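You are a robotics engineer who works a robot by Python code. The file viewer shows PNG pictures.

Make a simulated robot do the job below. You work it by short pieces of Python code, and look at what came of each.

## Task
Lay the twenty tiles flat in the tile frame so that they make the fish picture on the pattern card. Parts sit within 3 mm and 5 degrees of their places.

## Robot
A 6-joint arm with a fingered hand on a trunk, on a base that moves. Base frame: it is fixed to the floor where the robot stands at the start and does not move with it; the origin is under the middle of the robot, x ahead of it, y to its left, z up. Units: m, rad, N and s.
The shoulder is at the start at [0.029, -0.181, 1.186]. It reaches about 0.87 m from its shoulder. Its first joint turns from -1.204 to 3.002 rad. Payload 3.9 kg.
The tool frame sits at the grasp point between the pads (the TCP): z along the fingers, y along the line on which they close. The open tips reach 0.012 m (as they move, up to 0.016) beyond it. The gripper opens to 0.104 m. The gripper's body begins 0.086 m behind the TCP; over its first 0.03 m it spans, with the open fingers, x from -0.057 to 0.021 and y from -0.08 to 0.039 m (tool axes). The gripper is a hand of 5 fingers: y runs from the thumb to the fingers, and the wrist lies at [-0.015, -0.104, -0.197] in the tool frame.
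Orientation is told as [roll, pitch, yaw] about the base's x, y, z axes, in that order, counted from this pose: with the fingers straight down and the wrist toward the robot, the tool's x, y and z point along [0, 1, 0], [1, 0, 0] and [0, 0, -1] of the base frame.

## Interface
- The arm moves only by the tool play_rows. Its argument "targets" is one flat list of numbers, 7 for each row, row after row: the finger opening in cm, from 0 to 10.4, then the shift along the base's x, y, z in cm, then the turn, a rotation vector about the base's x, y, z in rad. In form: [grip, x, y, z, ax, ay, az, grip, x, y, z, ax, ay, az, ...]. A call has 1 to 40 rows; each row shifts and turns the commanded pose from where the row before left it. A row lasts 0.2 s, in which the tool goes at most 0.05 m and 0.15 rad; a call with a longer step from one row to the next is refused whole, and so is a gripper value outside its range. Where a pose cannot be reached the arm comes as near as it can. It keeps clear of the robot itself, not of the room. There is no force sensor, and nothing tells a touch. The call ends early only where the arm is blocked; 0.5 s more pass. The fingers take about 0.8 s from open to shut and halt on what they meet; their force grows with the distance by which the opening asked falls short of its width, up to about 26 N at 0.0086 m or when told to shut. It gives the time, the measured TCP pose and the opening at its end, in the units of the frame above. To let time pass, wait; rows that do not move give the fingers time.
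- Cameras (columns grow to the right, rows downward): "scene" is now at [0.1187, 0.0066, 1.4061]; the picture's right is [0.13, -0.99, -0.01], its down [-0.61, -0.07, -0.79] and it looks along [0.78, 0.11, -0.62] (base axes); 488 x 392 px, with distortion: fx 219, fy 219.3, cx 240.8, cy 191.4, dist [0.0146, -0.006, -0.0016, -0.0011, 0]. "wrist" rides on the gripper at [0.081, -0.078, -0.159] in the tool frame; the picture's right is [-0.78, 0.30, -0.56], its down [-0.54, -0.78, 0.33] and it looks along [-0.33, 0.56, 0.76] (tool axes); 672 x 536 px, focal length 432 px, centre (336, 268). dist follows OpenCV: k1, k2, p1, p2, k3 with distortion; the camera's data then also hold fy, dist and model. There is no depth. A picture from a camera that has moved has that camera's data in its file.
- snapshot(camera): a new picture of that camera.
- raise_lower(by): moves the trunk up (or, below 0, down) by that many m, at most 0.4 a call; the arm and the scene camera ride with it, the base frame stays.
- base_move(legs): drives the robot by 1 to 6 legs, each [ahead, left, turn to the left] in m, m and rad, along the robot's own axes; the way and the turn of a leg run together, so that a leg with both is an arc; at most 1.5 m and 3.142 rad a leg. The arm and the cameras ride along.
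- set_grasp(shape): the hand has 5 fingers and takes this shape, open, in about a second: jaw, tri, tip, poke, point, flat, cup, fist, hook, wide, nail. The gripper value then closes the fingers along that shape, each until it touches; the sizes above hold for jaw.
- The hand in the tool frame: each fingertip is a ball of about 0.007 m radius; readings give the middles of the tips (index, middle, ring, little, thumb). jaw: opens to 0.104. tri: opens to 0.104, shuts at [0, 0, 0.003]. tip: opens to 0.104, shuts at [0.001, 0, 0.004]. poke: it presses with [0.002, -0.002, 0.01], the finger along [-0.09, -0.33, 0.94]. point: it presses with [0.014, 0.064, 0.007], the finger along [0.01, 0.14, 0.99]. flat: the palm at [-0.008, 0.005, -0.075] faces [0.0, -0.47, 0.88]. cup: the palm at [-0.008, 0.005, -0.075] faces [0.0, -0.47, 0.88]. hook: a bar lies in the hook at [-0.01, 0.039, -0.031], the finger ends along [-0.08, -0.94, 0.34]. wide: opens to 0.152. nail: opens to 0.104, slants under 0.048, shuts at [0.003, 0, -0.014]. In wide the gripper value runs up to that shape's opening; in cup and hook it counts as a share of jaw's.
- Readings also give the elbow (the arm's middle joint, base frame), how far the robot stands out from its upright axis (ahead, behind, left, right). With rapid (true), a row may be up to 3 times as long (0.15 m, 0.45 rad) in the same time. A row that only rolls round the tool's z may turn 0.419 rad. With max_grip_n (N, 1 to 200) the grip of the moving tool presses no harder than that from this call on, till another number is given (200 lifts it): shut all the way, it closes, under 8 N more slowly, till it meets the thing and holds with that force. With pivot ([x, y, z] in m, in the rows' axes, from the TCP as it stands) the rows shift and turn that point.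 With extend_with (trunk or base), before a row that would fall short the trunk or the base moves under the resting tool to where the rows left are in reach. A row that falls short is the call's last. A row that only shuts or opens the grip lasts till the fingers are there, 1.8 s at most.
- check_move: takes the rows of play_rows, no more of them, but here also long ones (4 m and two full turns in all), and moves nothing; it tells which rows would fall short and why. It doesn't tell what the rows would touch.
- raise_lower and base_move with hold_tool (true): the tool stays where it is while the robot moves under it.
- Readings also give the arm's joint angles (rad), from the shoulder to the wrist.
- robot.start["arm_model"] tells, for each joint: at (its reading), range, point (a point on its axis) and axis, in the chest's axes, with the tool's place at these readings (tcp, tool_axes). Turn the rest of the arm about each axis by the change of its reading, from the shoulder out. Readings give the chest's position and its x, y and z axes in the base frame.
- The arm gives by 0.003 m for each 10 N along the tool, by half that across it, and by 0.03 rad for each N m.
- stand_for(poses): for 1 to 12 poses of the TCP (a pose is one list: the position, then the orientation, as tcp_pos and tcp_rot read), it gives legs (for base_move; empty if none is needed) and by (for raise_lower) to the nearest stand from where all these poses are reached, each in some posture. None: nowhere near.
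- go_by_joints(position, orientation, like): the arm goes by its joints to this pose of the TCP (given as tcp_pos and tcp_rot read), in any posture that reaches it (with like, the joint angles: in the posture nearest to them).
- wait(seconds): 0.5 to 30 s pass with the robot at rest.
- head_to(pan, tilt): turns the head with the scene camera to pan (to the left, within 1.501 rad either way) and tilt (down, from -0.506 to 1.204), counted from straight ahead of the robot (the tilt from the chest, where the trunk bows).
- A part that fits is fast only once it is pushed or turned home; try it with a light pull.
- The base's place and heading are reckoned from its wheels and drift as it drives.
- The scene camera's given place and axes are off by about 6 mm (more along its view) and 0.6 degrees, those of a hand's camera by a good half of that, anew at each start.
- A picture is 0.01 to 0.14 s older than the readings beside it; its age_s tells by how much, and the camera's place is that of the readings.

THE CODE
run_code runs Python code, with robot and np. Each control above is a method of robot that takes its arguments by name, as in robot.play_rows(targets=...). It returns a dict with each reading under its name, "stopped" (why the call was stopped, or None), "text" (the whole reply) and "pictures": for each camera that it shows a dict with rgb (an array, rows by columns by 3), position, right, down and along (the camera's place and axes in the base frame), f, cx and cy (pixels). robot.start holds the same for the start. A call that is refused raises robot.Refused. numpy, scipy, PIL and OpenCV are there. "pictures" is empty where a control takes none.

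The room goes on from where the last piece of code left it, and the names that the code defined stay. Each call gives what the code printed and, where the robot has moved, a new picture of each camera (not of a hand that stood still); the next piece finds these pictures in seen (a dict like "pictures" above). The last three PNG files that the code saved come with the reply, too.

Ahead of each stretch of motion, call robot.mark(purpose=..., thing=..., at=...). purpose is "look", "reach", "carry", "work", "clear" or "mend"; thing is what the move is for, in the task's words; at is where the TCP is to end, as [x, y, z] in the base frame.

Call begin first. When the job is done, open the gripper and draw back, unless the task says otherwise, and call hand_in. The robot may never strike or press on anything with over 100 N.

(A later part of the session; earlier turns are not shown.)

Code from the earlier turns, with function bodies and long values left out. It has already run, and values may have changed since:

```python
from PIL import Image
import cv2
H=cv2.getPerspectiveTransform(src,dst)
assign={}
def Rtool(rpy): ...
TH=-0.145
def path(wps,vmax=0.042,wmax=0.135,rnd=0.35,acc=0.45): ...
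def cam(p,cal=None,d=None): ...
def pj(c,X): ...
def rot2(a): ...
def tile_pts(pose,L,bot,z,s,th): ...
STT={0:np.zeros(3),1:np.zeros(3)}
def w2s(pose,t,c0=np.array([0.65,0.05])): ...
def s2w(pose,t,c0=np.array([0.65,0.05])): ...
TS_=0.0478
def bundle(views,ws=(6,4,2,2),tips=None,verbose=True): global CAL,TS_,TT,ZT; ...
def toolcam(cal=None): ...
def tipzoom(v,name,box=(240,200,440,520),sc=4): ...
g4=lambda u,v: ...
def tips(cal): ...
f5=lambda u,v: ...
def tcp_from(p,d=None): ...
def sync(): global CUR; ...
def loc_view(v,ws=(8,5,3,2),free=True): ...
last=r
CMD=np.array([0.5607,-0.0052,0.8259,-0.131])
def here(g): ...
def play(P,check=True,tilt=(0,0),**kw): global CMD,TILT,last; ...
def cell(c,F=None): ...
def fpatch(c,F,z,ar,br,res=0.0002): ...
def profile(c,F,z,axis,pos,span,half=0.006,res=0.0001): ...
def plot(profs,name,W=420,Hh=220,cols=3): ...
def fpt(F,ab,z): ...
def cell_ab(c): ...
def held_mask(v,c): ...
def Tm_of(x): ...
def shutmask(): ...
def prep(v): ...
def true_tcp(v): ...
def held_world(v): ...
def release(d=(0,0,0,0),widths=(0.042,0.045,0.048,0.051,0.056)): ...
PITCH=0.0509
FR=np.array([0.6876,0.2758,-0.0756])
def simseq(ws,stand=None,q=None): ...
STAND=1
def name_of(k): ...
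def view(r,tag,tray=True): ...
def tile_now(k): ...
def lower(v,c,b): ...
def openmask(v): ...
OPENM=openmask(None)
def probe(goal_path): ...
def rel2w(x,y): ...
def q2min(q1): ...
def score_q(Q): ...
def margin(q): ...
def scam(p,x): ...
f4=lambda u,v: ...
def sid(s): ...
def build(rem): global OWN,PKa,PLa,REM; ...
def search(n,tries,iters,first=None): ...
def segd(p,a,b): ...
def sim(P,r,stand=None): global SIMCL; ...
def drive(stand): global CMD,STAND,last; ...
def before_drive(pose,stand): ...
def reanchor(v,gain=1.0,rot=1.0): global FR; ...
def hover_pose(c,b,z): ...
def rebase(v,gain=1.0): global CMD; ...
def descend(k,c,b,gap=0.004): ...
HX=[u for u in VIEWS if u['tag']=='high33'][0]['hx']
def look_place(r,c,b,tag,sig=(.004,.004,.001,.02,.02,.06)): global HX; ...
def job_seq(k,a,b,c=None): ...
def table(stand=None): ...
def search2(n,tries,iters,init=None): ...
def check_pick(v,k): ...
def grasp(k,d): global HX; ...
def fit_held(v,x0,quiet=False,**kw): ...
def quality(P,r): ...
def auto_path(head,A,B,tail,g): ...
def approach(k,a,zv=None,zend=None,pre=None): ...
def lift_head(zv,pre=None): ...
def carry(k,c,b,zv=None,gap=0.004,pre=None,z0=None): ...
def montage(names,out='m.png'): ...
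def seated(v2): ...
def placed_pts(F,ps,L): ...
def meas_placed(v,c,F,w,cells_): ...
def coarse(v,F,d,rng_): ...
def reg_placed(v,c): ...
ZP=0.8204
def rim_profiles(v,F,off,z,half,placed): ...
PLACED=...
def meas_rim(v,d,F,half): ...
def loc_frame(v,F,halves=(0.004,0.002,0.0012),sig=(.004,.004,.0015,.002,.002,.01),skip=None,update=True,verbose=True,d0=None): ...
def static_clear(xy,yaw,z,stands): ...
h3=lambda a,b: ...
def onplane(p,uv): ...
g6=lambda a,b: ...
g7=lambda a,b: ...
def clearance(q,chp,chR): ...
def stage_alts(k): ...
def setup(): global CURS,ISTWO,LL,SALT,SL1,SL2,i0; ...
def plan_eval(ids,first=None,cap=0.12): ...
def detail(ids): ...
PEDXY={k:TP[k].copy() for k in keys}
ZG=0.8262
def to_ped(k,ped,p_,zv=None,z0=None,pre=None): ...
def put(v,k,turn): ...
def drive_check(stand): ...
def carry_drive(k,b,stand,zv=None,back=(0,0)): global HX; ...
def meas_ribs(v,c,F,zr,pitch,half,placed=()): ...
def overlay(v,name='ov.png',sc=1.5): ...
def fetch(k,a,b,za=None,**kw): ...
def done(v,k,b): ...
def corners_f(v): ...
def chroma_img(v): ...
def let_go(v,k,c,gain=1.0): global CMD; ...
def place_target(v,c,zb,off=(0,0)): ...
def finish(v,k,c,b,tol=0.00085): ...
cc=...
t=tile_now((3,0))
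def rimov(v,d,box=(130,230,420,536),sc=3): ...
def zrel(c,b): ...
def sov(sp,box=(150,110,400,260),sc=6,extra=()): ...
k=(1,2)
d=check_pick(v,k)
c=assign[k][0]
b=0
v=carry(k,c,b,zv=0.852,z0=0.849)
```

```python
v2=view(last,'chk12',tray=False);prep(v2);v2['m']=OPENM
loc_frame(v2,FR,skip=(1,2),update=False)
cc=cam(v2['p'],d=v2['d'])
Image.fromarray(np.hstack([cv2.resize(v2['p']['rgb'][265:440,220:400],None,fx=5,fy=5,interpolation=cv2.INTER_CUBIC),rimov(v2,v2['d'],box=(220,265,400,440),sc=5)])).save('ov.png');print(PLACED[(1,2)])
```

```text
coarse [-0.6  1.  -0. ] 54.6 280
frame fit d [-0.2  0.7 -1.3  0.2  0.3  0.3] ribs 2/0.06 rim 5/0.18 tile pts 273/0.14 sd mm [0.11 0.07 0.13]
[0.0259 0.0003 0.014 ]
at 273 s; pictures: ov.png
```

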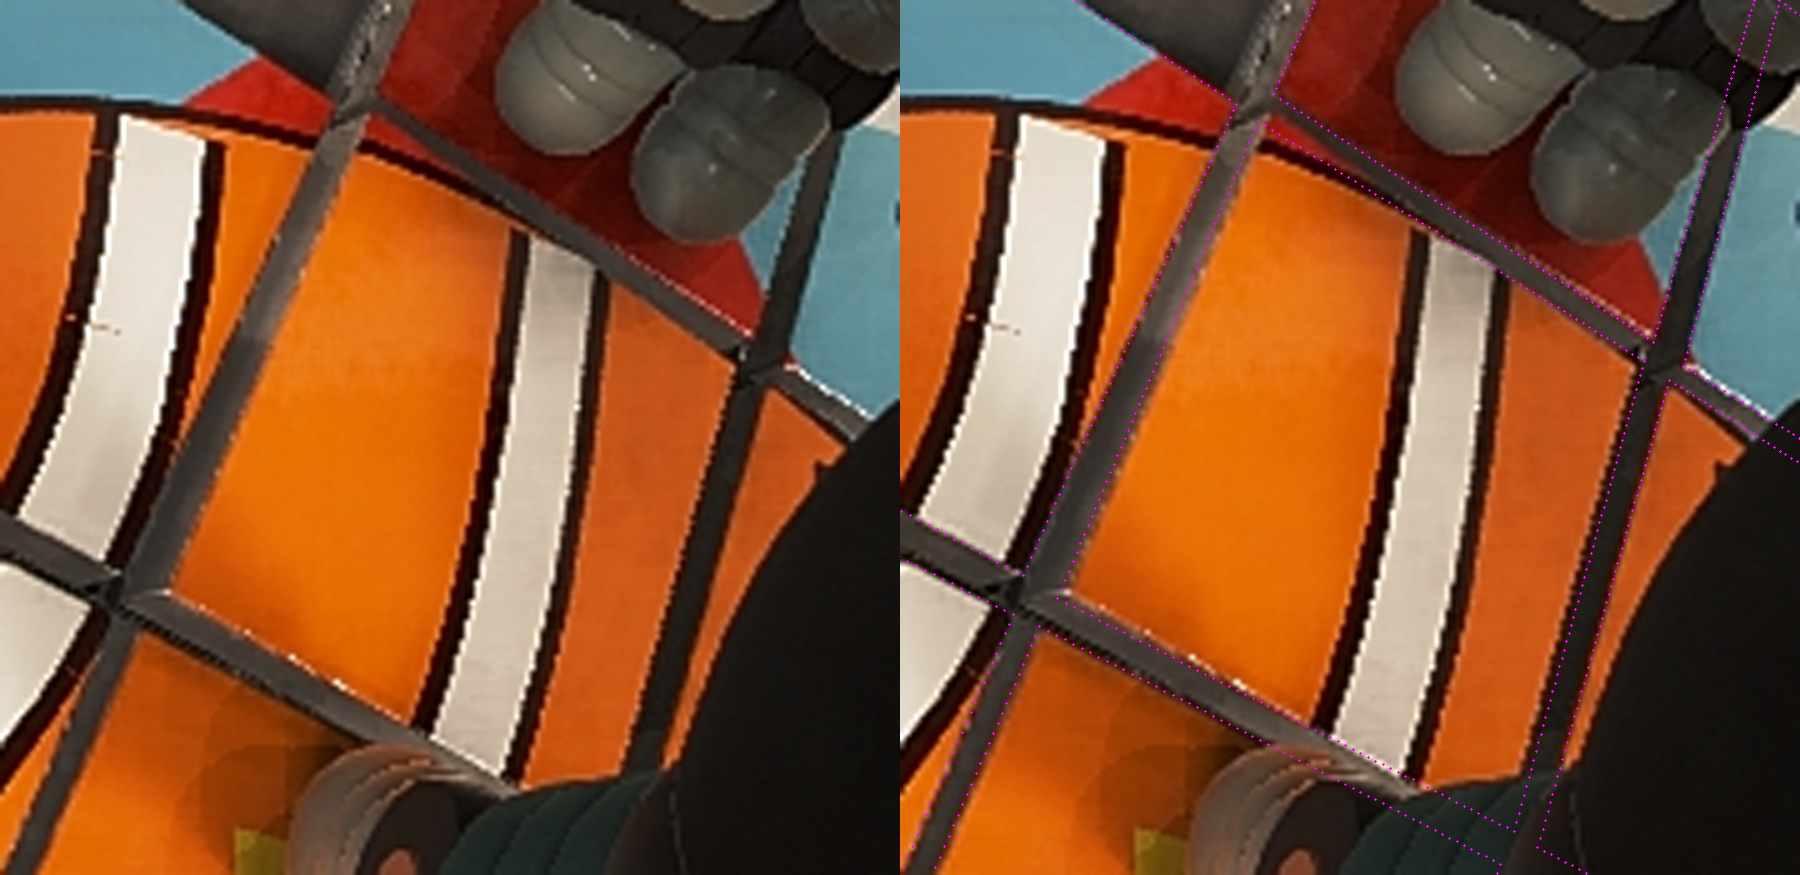

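```python
def onp(c,uv,z):
    dvec=c['R'].T@np.r_[(np.array(uv)-[c['cx'],c['cy']])/c['f'],1];return c['position']+dvec*(z-c['position'][2])/dvec[2]
pts=np.array([[368,118],[170,592],[736,368]])/5-0.5+[220,265]
W=np.array([rot2(-FR[2])@(onp(cc,u,ZP)[:2]-FR[:2]) for u in pts]);print(W*1000,np.linalg.norm(W[0]-W[1]),np.linalg.norm(W[0]-W[2]),np.linalg.norm(W[1]-W[2])/2**.5)
ctr=(W[1]+W[2])/2;p,Rt=true_tcp(v2);x0=np.r_[Rt.T@(np.r_[FR[:2]+rot2(FR[2])@ctr,ZP]-p),0,0,0];
x0[5]=-(FR[2]-np.arctan2(Rt[1,1],Rt[0,1]))
x=fit_held(v2,x0,ws=(1.0,0.9),sig=(.004,.004,.003,.05,.05,.06),name='held.png',bottom=False);reg_placed(v2,(1,2));seated(v2);montage(['held.png'])
t=tile_now((0,0));cc_=cell((0,1));H=np.pi/2
for ped in [(1,1),(1,2),(2,0),(2,1),(2,3),(1,3),(3,1),(3,2)]:
    pp=w2s(PEDXY[ped],STT[STAND]);y0=TH+STT[STAND][2]
    s1={p_:simseq([[t[0],t[1],ZG,t[2]],[t[0],t[1],.85,t[2]],[pp[0],pp[1],.85,y0+p_*H],[pp[0],pp[1],ZG,y0+p_*H]]) for p_ in (-1,1)}
    s2={(a,b):simseq([[pp[0],pp[1],ZG,y0+a*H],[pp[0],pp[1],.85,y0+a*H],[cc_[0],cc_[1],.85,cc_[2]+b*H],[cc_[0],cc_[1],ZG,cc_[2]+b*H]]) for a,b in ((1,0),(-1,0),(0,1))}
    print(ped,pp.round(3),s1,s2)
```

```text
[[ 50.329   23.8731]
 [  2.5484  23.1942]
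 [ 48.9663 -22.5007]] 0.04778538791834242 0.04639384541581694 0.04605780672467463
held mm [-1.68  1.33 14.46] deg [-0.14  1.93 -0.2 ] n 149 inl 141 med 0.08
placed (1, 2) off mm [0.39 0.37] yaw deg 0.38 top z 0.8188 tilt deg [-0.73 -1.94]
CHECK SEATING
(1, 1) [ 0.721 -0.028 -0.137] {-1: 'm0.34 det-0.019 el0.94 dq0.21', 1: 'no'} {(1, 0): 'no', (-1, 0): 'm0.34 det-0.027 el1.05 dq0.15', (0, 1): 'm0.30 det-0.008 el0.75 dq0.27'}
(1, 2) [ 0.709 -0.106 -0.128] {-1: 'm0.37 det-0.019 el0.89 dq0.21', 1: 'no'} {(1, 0): 'no', (-1, 0): 'm0.43 det-0.022 el1.02 dq0.15', (0, 1): 'm0.30 det-0.004 el0.75 dq0.32'}
(2, 0) [ 0.651  0.062 -0.131] {-1: 'm0.08 det-0.019 el1.15 dq0.24', 1: 'm0.50 det-0.009 el1.15 dq0.24'} {(1, 0): 'm0.44 det-0.011 el1.17 dq0.29', (-1, 0): 'm0.08 det-0.028 el1.17 dq0.15', (0, 1): 'm0.30 det-0.009 el0.75 dq0.27'}
(2, 1) [ 0.64  -0.017 -0.105] {-1: 'm0.19 det-0.019 el1.15 dq0.24', 1: 'm0.48 det-0.007 el1.12 dq0.32'} {(1, 0): 'm0.44 det-0.007 el1.17 dq0.40', (-1, 0): 'm0.19 det-0.022 el1.17 dq0.15', (0, 1): 'no'}
(2, 3) [ 0.617 -0.173 -0.173] {-1: 'm0.50 det-0.011 el1.15 dq0.25', 1: 'no'} {(1, 0): 'no', (-1, 0): 'm0.44 det-0.011 el1.17 dq0.15', (0, 1): 'no'}
(1, 3) [ 0.697 -0.184 -0.135] {-1: 'm0.28 det-0.015 el0.71 dq0.21', 1: 'no'} {(1, 0): 'no', (-1, 0): 'm0.36 det-0.017 el0.87 dq0.19', (0, 1): 'm0.30 det-0.002 el0.75 dq0.35'}
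(3, 1) [ 0.559 -0.005 -0.132] {-1: 'm0.15 det-0.014 el1.15 dq0.28', 1: 'no'} {(1, 0): 'no', (-1, 0): 'm0.14 det-0.014 el1.17 dq0.23', (0, 1): 'no'}
(3, 2) [ 0.547 -0.083 -0.184] {-1: 'm0.18 det-0.004 el1.15 dq0.28', 1: 'no'} {(1, 0): 'no', (-1, 0): 'm0.18 det-0.004 el1.17 dq0.28', (0, 1): 'no'}
at 273 s; pictures: m.png
```

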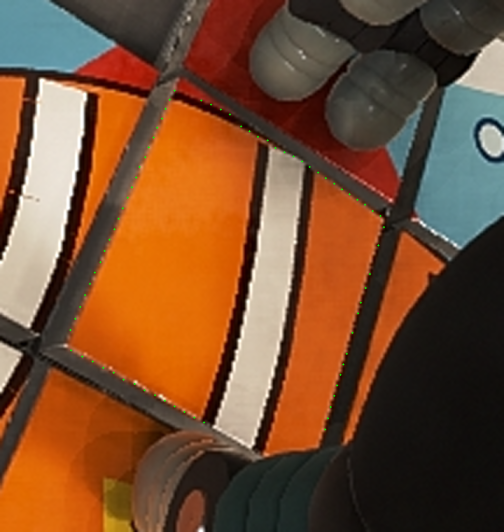

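```python
m=OPENM.copy();print(m.dtype,m.shape,m.max())
mm=np.ascontiguousarray(m.astype(np.uint8))
for u,r_ in [((400,160),9),((460,190),7),((350,160),5),((738,365),7),((610,272),3),((520,225),3),((425,725),3),((510,775),3)]:
    cv2.circle(mm,(int(u[0]/5+220),int(u[1]/5+265)),r_,int(max(1,m.max())),-1)
v2['m']=mm.astype(m.dtype)
x=fit_held(v2,x0,ws=(1.5,1.2,1.0),sig=(.004,.004,.003,.05,.05,.06),name='held.png',bottom=False);reg_placed(v2,(1,2));seated(v2);montage(['held.png'])
```

```text
uint8 (536, 672) 1
held mm [-1.38  1.08 13.7 ] deg [-0.12  3.19 -0.54] n 129 inl 127 med 0.14
placed (1, 2) off mm [0.48 0.3 ] yaw deg 0.73 top z 0.8195 tilt deg [-0.79 -3.19]
CHECK SEATING
at 273 s; pictures: m.png
```

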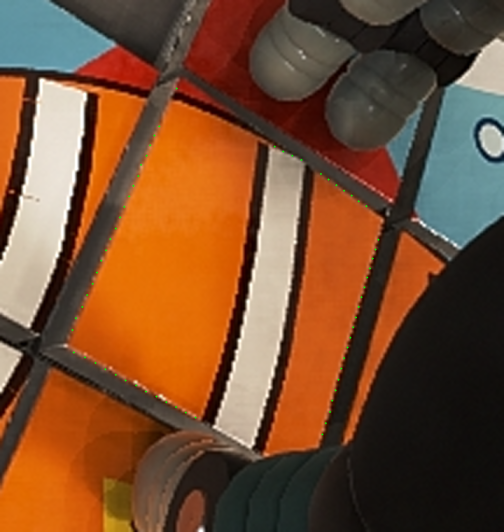

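```python
def rect(v,c,half=0.04,res=0.0001,z=None):
    z=ZP if z is None else z;c_=cam(v['p'],d=v['d']);ab=cell_ab(c)*PITCH;s=np.arange(half,-half,-res)
    A,B=np.meshgrid(ab[0]+s,ab[1]+s,indexing='ij');uv=pj(c_,fpt(FR,np.c_[A.ravel(),B.ravel()],z)).reshape(*A.shape,2).astype(np.float32)
    return cv2.remap(v['p']['rgb'],uv[...,0],uv[...,1],cv2.INTER_CUBIC)
def marks(im,half=0.04,res=0.0001):
    im=im.copy();n=im.shape[0]
    for e in (-0.024,0.024):
        u=int(round((half-e)/res))
        im[u,::6]=(0,255,0);im[::6,u]=(0,255,0)
    return im
Image.fromarray(np.hstack([marks(rect(v2,(1,2))),marks(rect(v2,(1,1)))])).save('ov.png');print(TS_)
```

```text
0.04786098743963722
at 273 s; pictures: ov.png
```

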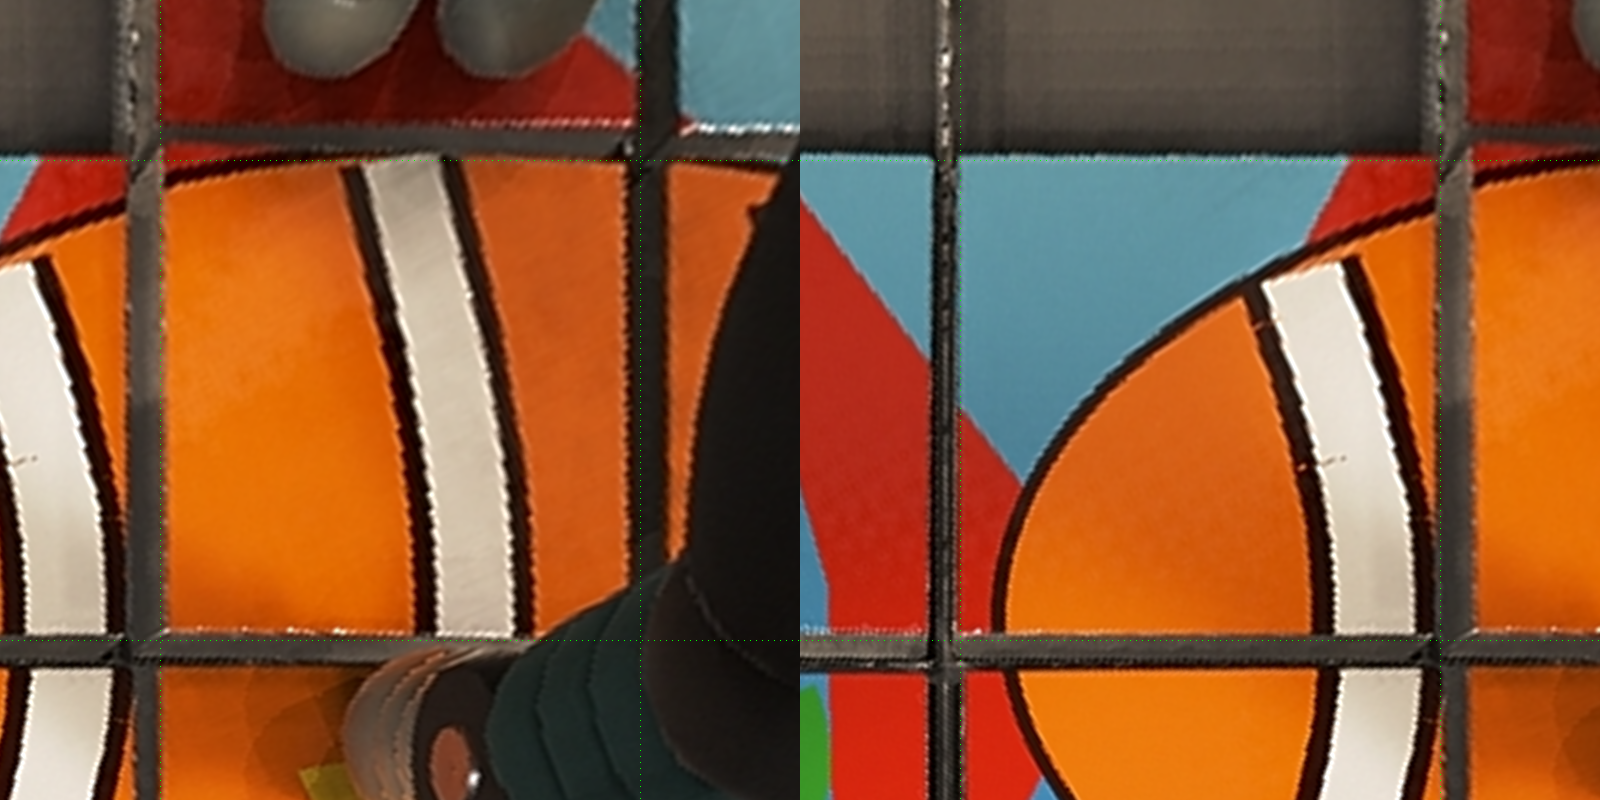

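```python
p,Rt=true_tcp(v2);print(p,CMD,np.array(last['fingertips']).round(4))
th=np.array(last['fingertips'][4]);ab0=cell_ab((1,2))*PITCH
def thumb_at(b_,z): 
    T=fpt(FR,np.array([ab0[0],b_]),z);return np.r_[T[:2]-(Rtool([0,0,CMD[3]])@th)[:2],z,CMD[3]]
off=np.r_[CMD[:3]-p,0]
S=thumb_at(0.0345,0.8327)+off;A=CMD.copy();A[2]+=0.010;B=S.copy();B[2]+=0.010
P=path([[*CMD,0.056,1],[*A,0.056,0.25],[*B,0.056,0.6],[*S,0.056,0.2]]);print(P.round(4),sim(P,last))
robot.mark(purpose='mend',thing=name_of((1,2))+' (one edge rests on a rib)',at=[float(a) for a in thumb_at(0.0265,0.8327)[:3]])
r=play(P);v3=view(r,'mend12',tray=False);prep(v3);v3['m']=OPENM;v3['held']=None if 'held' not in v2 else v2['held']
v3.pop('held',None);loc_frame(v3,FR,skip=(1,2),update=False);p,Rt=true_tcp(v3)
tips_=np.array([np.r_[rot2(-FR[2])@((p+Rt@np.array(t_))[:2]-FR[:2])-ab0,(p+Rt@np.array(t_))[2]-0.0074-ZP] for t_ in last['fingertips']]);print((tips_*1000).round(1));overlay(v3)
```

```text
[0.7111 0.275  0.8332] [ 0.7112  0.2753  0.8333 -0.0721] [[ 0.009   0.035   0.0043]
 [-0.0078  0.0345  0.0041]
 [-0.0252 -0.0061 -0.0562]
 [-0.0356 -0.0071 -0.0622]
 [ 0.0006 -0.036   0.0031]]
[[ 0.7114  0.2754  0.8373 -0.0721  0.056 ]
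 [ 0.7168  0.2796  0.8426 -0.0721  0.056 ]
 [ 0.733   0.2921  0.843  -0.0721  0.056 ]
 [ 0.7473  0.3032  0.8415 -0.0721  0.056 ]
 [ 0.7499  0.3052  0.836  -0.0721  0.056 ]
 [ 0.75    0.3052  0.8327 -0.0721  0.056 ]] ik err 0.0000, margin 0.43, det -0.0308, max dq 0.08 | rail 0.128(palm) wall 0.116(knuckle) card 0.052(cam)
stopped None t 274.5 n 6 pos [0.7497 0.3047 0.8337] err mm [-0.2 -0.5  1. ] rot err [-0.    -0.007 -0.001] w 0.0552 tips [[9.0, 35.0, 4.3], [-7.8, 34.5, 4.1], [0.6, -36.0, 3.1]]
coarse [ 0.2  0.6 -0. ] 55.0 159
frame fit d [ 0.4  0.2 -1.2 -0.   1.3  0.5] ribs 2/0.09 rim 7/0.24 tile pts 168/0.16 sd mm [0.11 0.06 0.15]
[[71.1 43.2  0.6]
 [70.7 26.4  0.8]
 [29.8  8.8 60.9]
 [28.8 -1.6 66.9]
 [ 0.2 34.5  1.4]]
at 275 s; pictures: scene, wrist, ov.png
```

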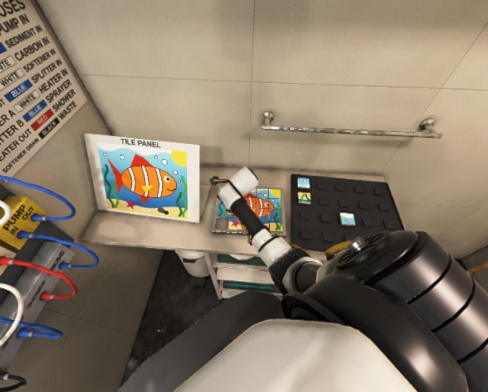

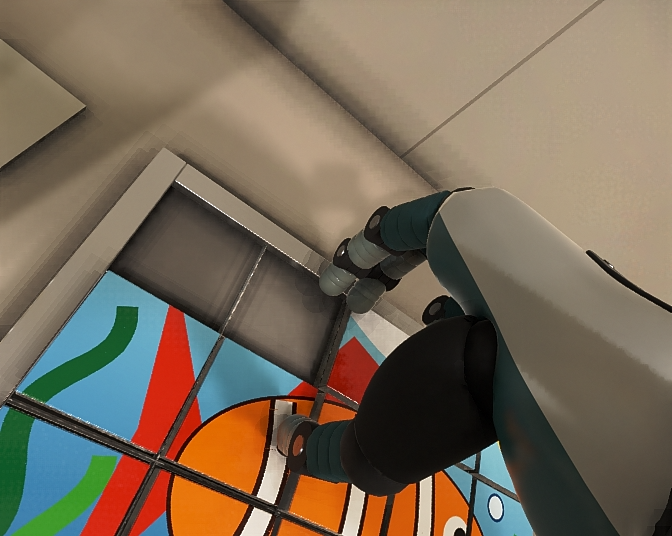

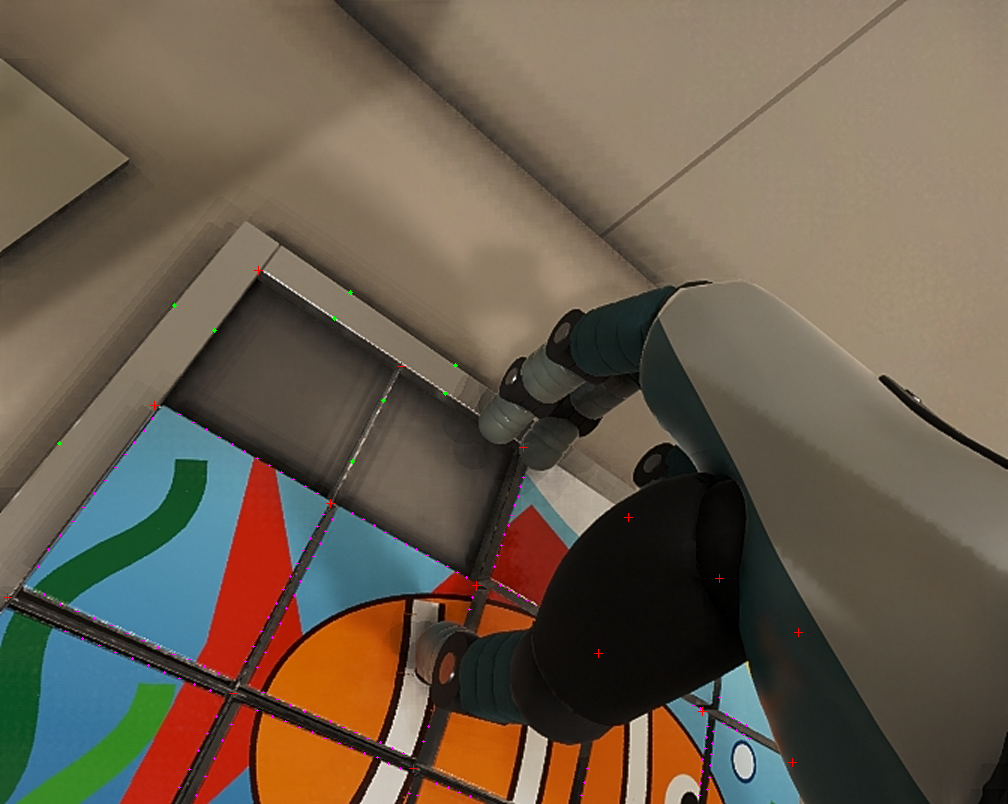

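```python
before=marks(rect(v3,(1,2)))
dirb=rot2(FR[2])@np.array([0,-1.0]);S=CMD.copy()
P=np.array([[*(S[:2]+dirb*s),S[2]+0.0003,S[3],0.056] for s in (0.003,0.0048,0.0063,0.0077)])
r=play(P,check=False);v3=view(r,'mend12b',tray=False);prep(v3);v3['m']=OPENM
loc_frame(v3,FR,skip=(1,2),update=False);p,Rt=true_tcp(v3)
tips_=np.array([np.r_[rot2(-FR[2])@((p+Rt@np.array(t_))[:2]-FR[:2])-ab0,(p+Rt@np.array(t_))[2]-0.0074-ZP] for t_ in last['fingertips']]);print((tips_*1000).round(1))
Image.fromarray(np.hstack([before,marks(rect(v3,(1,2)))])).save('ov.png')
```

```text
stopped None t 275.8 n 4 pos [0.7498 0.2977 0.8336] err mm [0.4 0.1 0.6] rot err [ 0.    -0.007 -0.001] w 0.0553 tips [[9.0, 35.0, 4.3], [-7.8, 34.5, 4.1], [0.9, -35.7, 3.4]]
coarse [-0.6  0.2 -0. ] 57.9 170
frame fit d [-0.6 -0.2 -0.6 -0.4  0.8  0.4] ribs 2/0.10 rim 7/0.25 tile pts 175/0.15 sd mm [0.11 0.06 0.15]
[[70.9 35.6  1.1]
 [70.4 18.8  1.3]
 [29.5  1.3 61.4]
 [28.5 -9.1 67.4]
 [ 0.2 27.3  1.6]]
at 276 s; pictures: scene, wrist, ov.png
```

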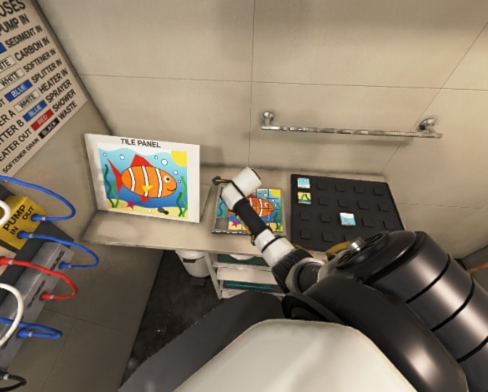

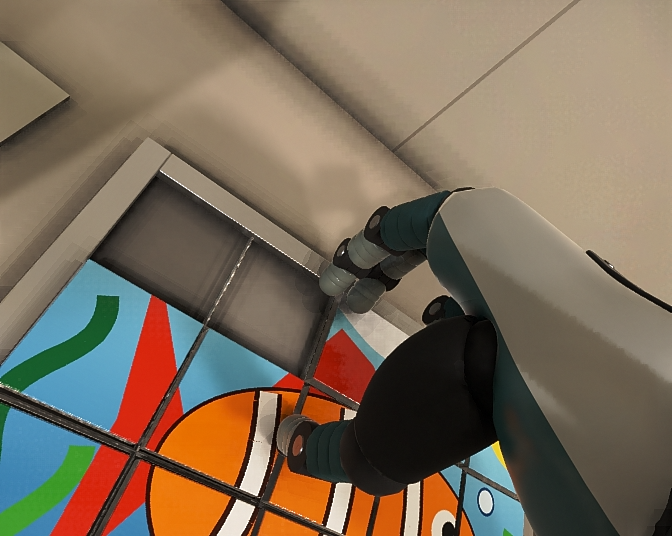

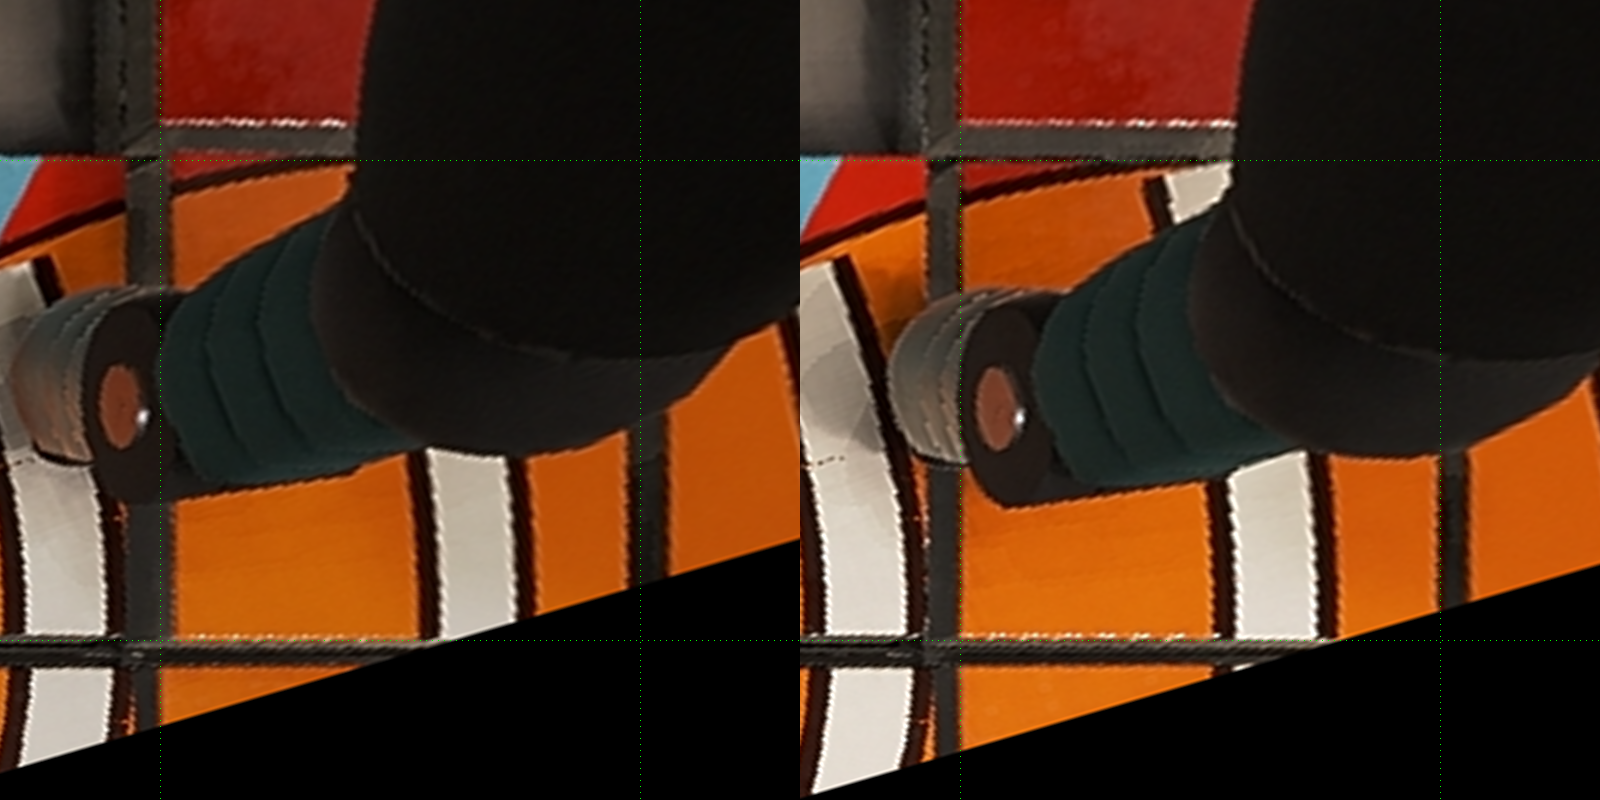

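```python
PLACED[(1,2)]=np.array([0.0258,0.0001,0.0]);rebase(v3,0.6)
k=(0,0);v=approach(k,0,zv=0.853);d=check_pick(v,k);montage(['pick.png'])
```

```text
path (0, 1, 0) quality 0.19 ik err 0.0000, margin 0.45, det -0.0179, max dq 0.10 | rail 0.069(wrist) wall 0.029(knuckle) card 0.060(cam)
stopped None t 279.2 n 11 pos [0.8136 0.0384 0.8273] err mm [1.1 0.8 0.6] rot err [-0.003  0.001  0.001] w 0.0608 tips [[9.0, 38.8, 4.0], [-9.3, 37.4, 3.7], [0.6, -37.7, 2.8]]
tray fit d [ 0.2  2.7 -1.4 -7.1  9.8 -2.4] 76 0.14
held mm [-2.38  1.26  3.2 ] deg [0.19 0.27 0.2 ] n 195 inl 194 med 0.12
pick error mm [ 1.  -2.5 -0.8] yaw -0.003 (tray: z 2.6) tilt [-0.011  0.01 ] true-cmd [-0.4  2.2 -0.7]
at 279 s; pictures: scene, wrist, m.png
```

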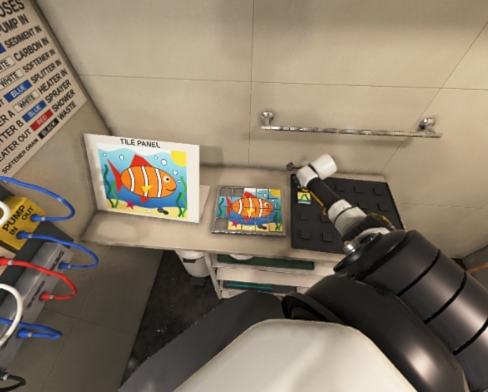

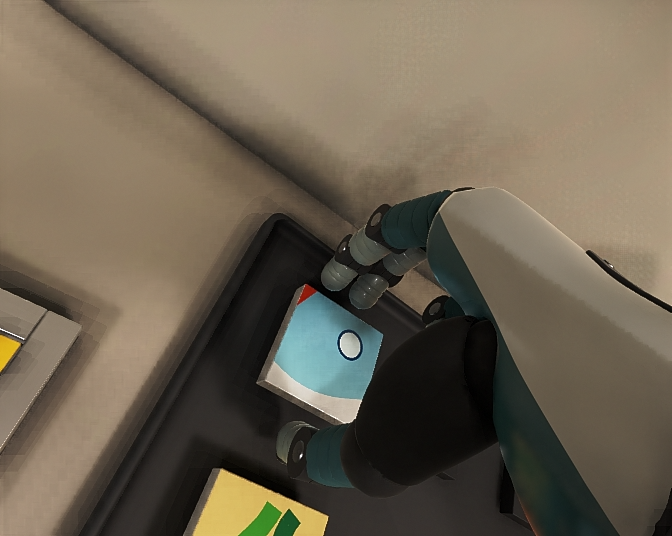

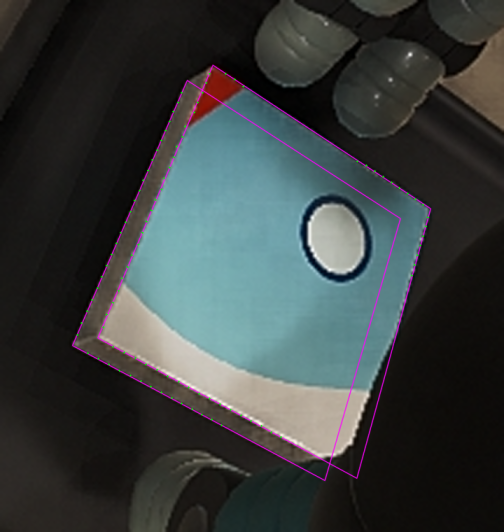

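```python
d[2]*=0.4;d[:2]*=0.85
v=grasp(k,d);v=to_ped(k,(2,0),-1,zv=0.852);montage(['shut.png','held.png'])
```

```text
stopped None t 280.8 n 2 pos [0.8109 0.0362 0.8283] err mm [-2.4  0.7  1.9] rot err [-0.003 -0.001  0.004] w 0.0441 tips [[9.4, 29.6, 3.7], [-9.5, 29.0, 3.6], [-0.4, -30.0, 2.4]]
held mm [-0.27  0.17  2.86] deg [-0.01  0.71  0.02] n 167 inl 166 med 0.13
path (0, 1, 0.04) quality 0.09 ik err 0.0000, margin 0.09, det -0.0182, max dq 0.16 | rail 0.043(cam) wall 0.028(knuckle) card 0.216(wrist2)
stopped None t 284.8 n 18 pos [0.6523 0.0632 0.8289] err mm [ 0.9  1.5 -0.1] rot err [-0.001 -0.001 -0.002] w 0.0426 tips [[9.4, 29.6, 3.7], [-9.5, 29.0, 3.6], [0.9, -30.2, 3.1]]
held mm [ 0.06 -0.21  3.31] deg [-0.18  1.03  0.62] n 161 inl 156 med 0.12
tray fit [-0.5  2.4  0.8  0.1  0.1  0.9] 147 0.13 to pedestal mm [-0.8 -4.1 -2.7  0. ]
at 285 s; pictures: scene, wrist, m.png
```

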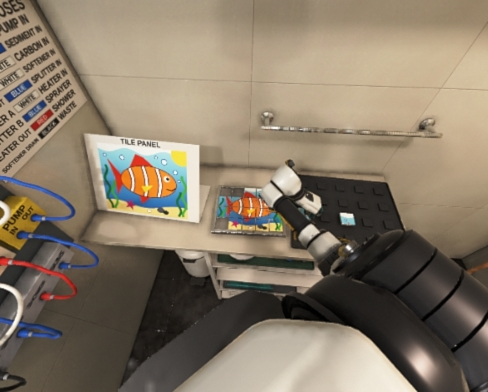

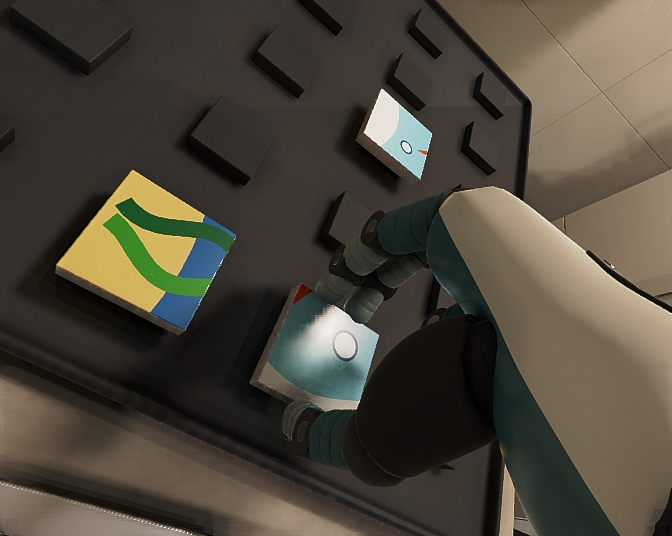

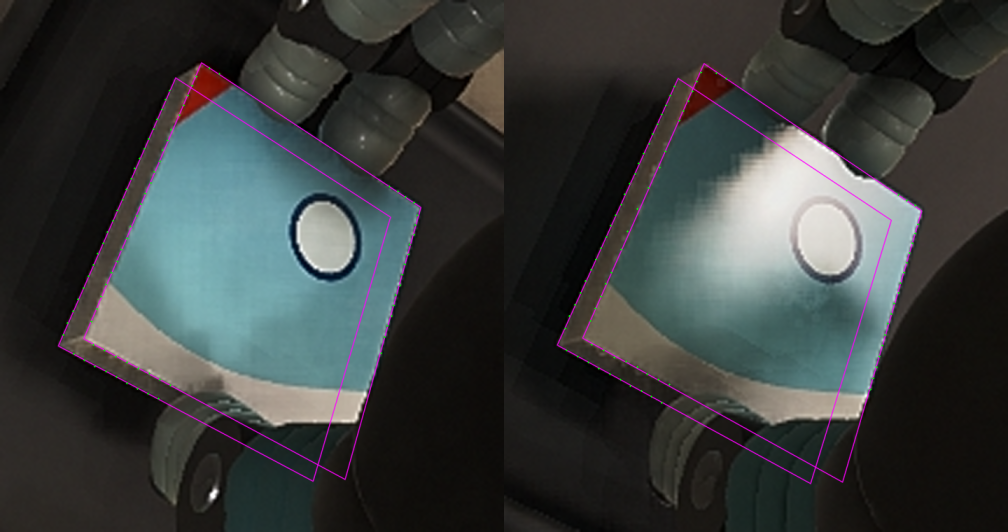

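```python
v['dd'][2]*=0.85
v2=put(v,k,-1)
k=(1,0);v=approach(k,-1,zv=0.846);d=check_pick(v,k);montage(['put.png','pick.png'])
```

```text
stopped None t 286.6 n 5 pos [0.6517 0.0582 0.8268] err mm [1.1 0.7 0.1] rot err [-0.    -0.002 -0.   ] w 0.0562 tips [[9.0, 35.6, 3.7], [-8.3, 34.9, 3.7], [-0.5, -36.6, 2.9]]
held mm [-0.4   0.2   3.36] deg [0.63 0.06 0.34] n 202 inl 193 med 0.15
now at [ 0.6529  0.0609 -0.1505] top z 0.8232 tilt [-0.1 -0.5] ((0, 1), 3)
path (0, 1, 0) quality 0.11 ik err 0.0000, margin 0.11, det -0.0290, max dq 0.20 | rail 0.032(cam) wall 0.055(cam) card 0.206(wrist2)
stopped None t 288.3 n 6 pos [0.7319 0.0508 0.826 ] err mm [-0.2  1.3 -0.7] rot err [-0.003 -0.005 -0.001] w 0.0614 tips [[8.8, 36.6, 4.2], [-8.1, 38.0, 3.7], [0.2, -37.7, 3.7]]
tray fit d [-0.3  2.8  1.2 -4.8 -2.4  3.4] 65 0.1
held mm [0.14 3.14 4.07] deg [ 0.31  0.5  -0.29] n 225 inl 210 med 0.18
pick error mm [-0.2 -3.1 -1.6] yaw 0.005 (tray: z 4.0) tilt [ 0.    -0.009] true-cmd [0.1 3.1 0.6]
at 288 s; pictures: scene, wrist, m.png
```

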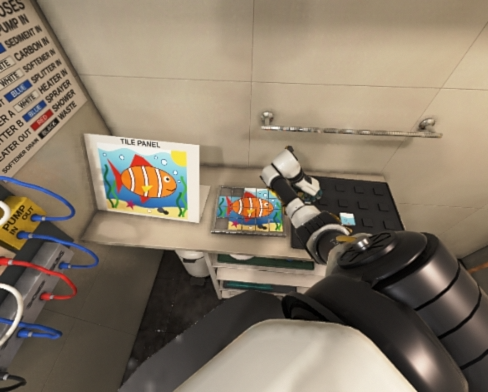

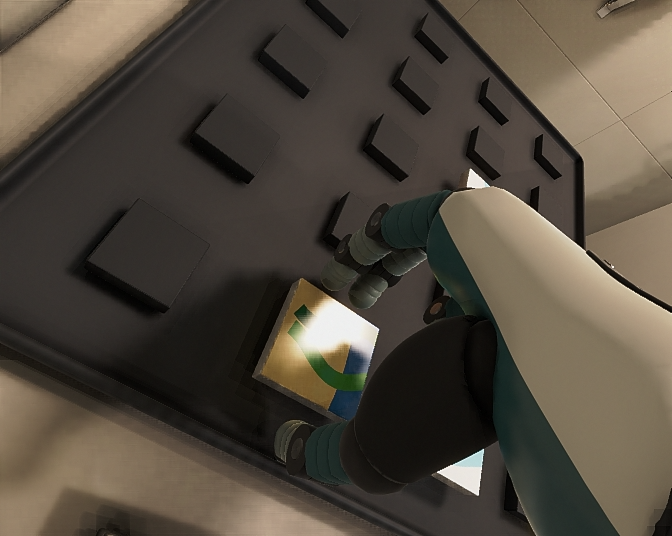

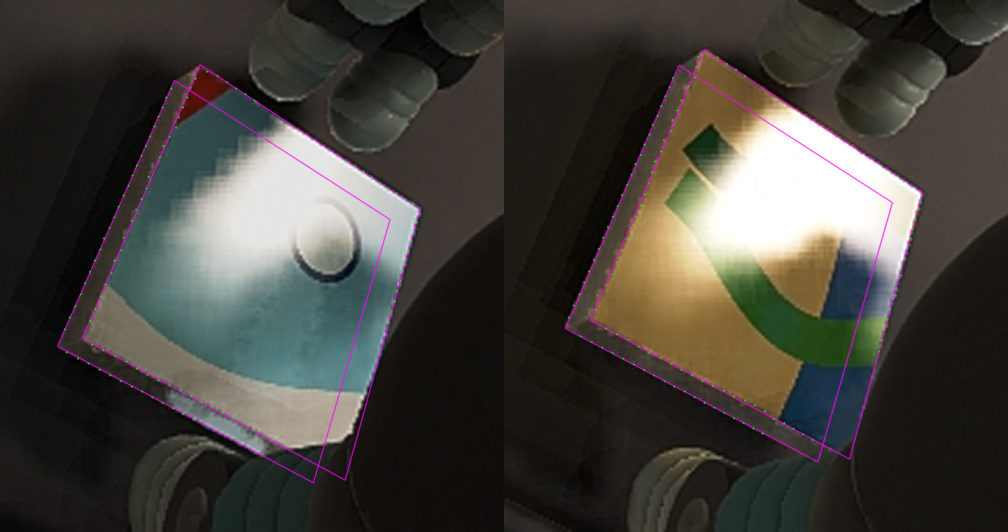

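```python
d[2]*=0.7;d[:2]*=0.85
v=grasp(k,d);c=assign[k][0];b=1
v=carry(k,c,b,zv=0.853,z0=0.847);montage(['shut.png','held.png']);overlay(v)
```

```text
stopped None t 289.6 n 2 pos [0.734  0.0476 0.8261] err mm [2.1 0.8 0.6] rot err [-0.003 -0.006 -0.006] w 0.0443 tips [[8.2, 29.2, 3.1], [-9.4, 29.2, 4.5], [0.8, -30.1, 3.3]]
held mm [-0.73 -0.13  1.81] deg [ 1.36  0.64 -0.56] n 150 inl 135 med 0.21
path (0, 1, 0) quality 0.20 ik err 0.0000, margin 0.29, det -0.0223, max dq 0.15 | rail 0.031(cam) wall 0.056(cam) card 0.035(knuckle)
stopped None t 296.6 n 29 pos [0.6169 0.3825 0.8337] err mm [ 0.  -0.7 -1. ] rot err [-0.005 -0.006 -0.003] w 0.043 tips [[9.0, 27.8, 3.8], [-8.3, 28.2, 4.2], [0.7, -29.5, 3.2]]
held mm [-0.32 -0.49  1.79] deg [0.81 1.65 0.2 ] n 157 inl 122 med 0.33
coarse [-0.6  1.  -0. ] 59.1 45
frame fit d [-0.3  0.7 -0.4  0.3 -0.4  2.2] ribs 1/0.13 rim 2/0.15 tile pts 65/0.12 sd mm [0.22 0.26 0.37]
correction mm [ 0.53 -0.39 -0.49] yaw 0.0138 true-cmd [-0.3  0.3 -1.3]
at 297 s; pictures: scene, wrist, m.png, ov.png
```

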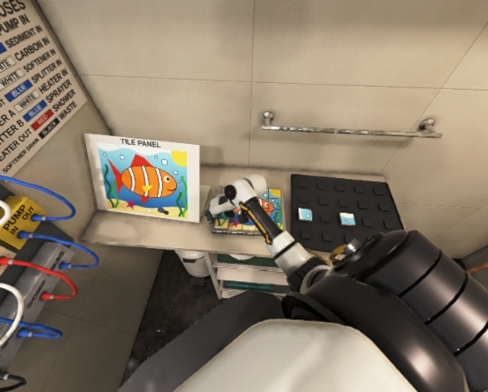

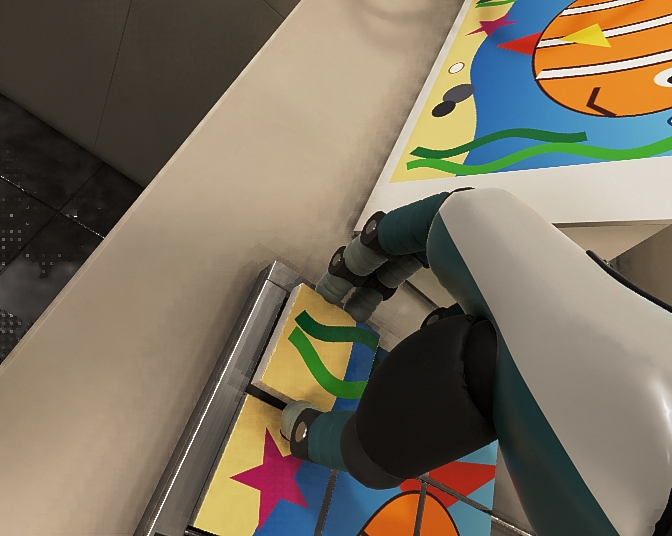

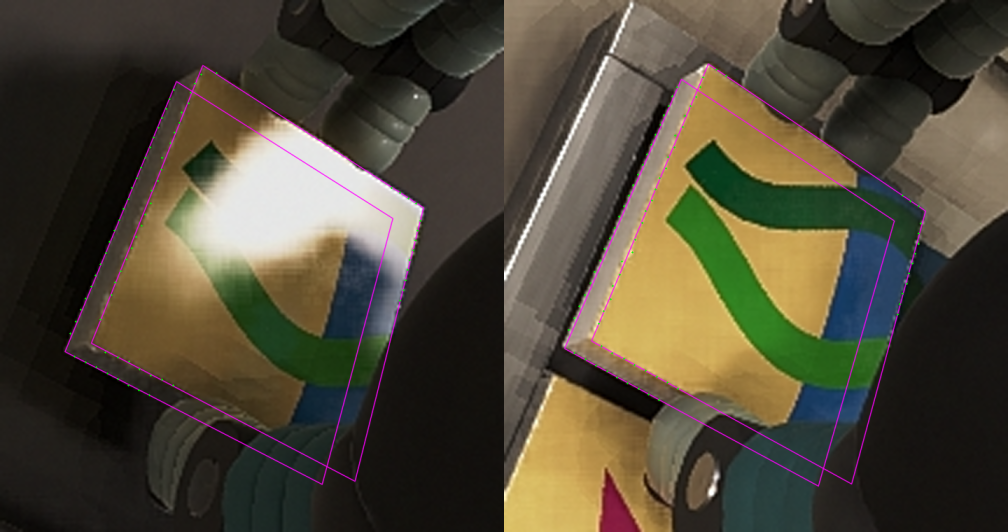

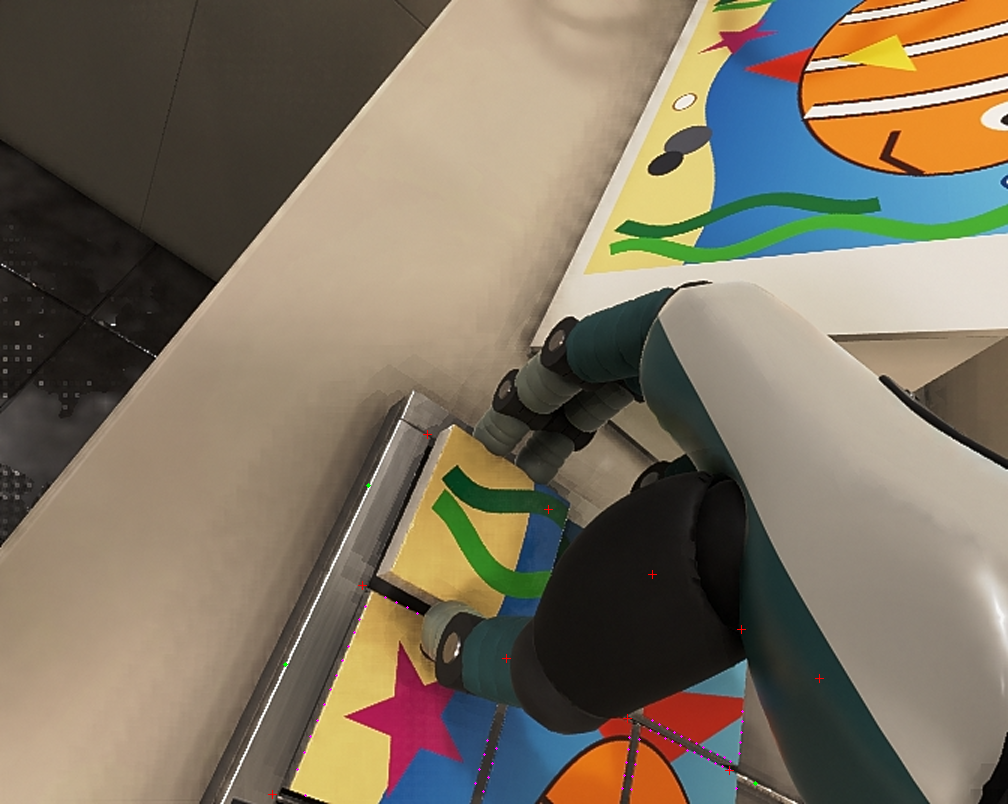

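```python
f0_=v['f'];v['f']=chroma_img(v)
x=fit_held(v,HX,ws=(2,1.5,1.2),bottom=False,name='a.png');v['f']=f0_
x2=fit_held(v,x,ws=(1.2,1.0),name='b.png')
x3=fit_held(v,HX+[0.0005,0.0003,0.0006,0,0,0],ws=(2,1.5,1.0),name='c.png')
montage(['a.png','b.png','c.png'])
Image.fromarray(cv2.resize(v['p']['rgb'][265:440,220:400],None,fx=6,fy=6,interpolation=cv2.INTER_CUBIC)).save('ov.png')
```

```text
held mm [-0.13 -0.5   1.81] deg [0.6  1.32 0.38] n 97 inl 96 med 0.11
held mm [-0.08 -0.56  1.72] deg [0.26 1.41 0.66] n 160 inl 157 med 0.22
held mm [-0.16 -0.46  1.99] deg [0.31 1.18 0.65] n 163 inl 161 med 0.21
at 297 s; pictures: m.png, ov.png
```

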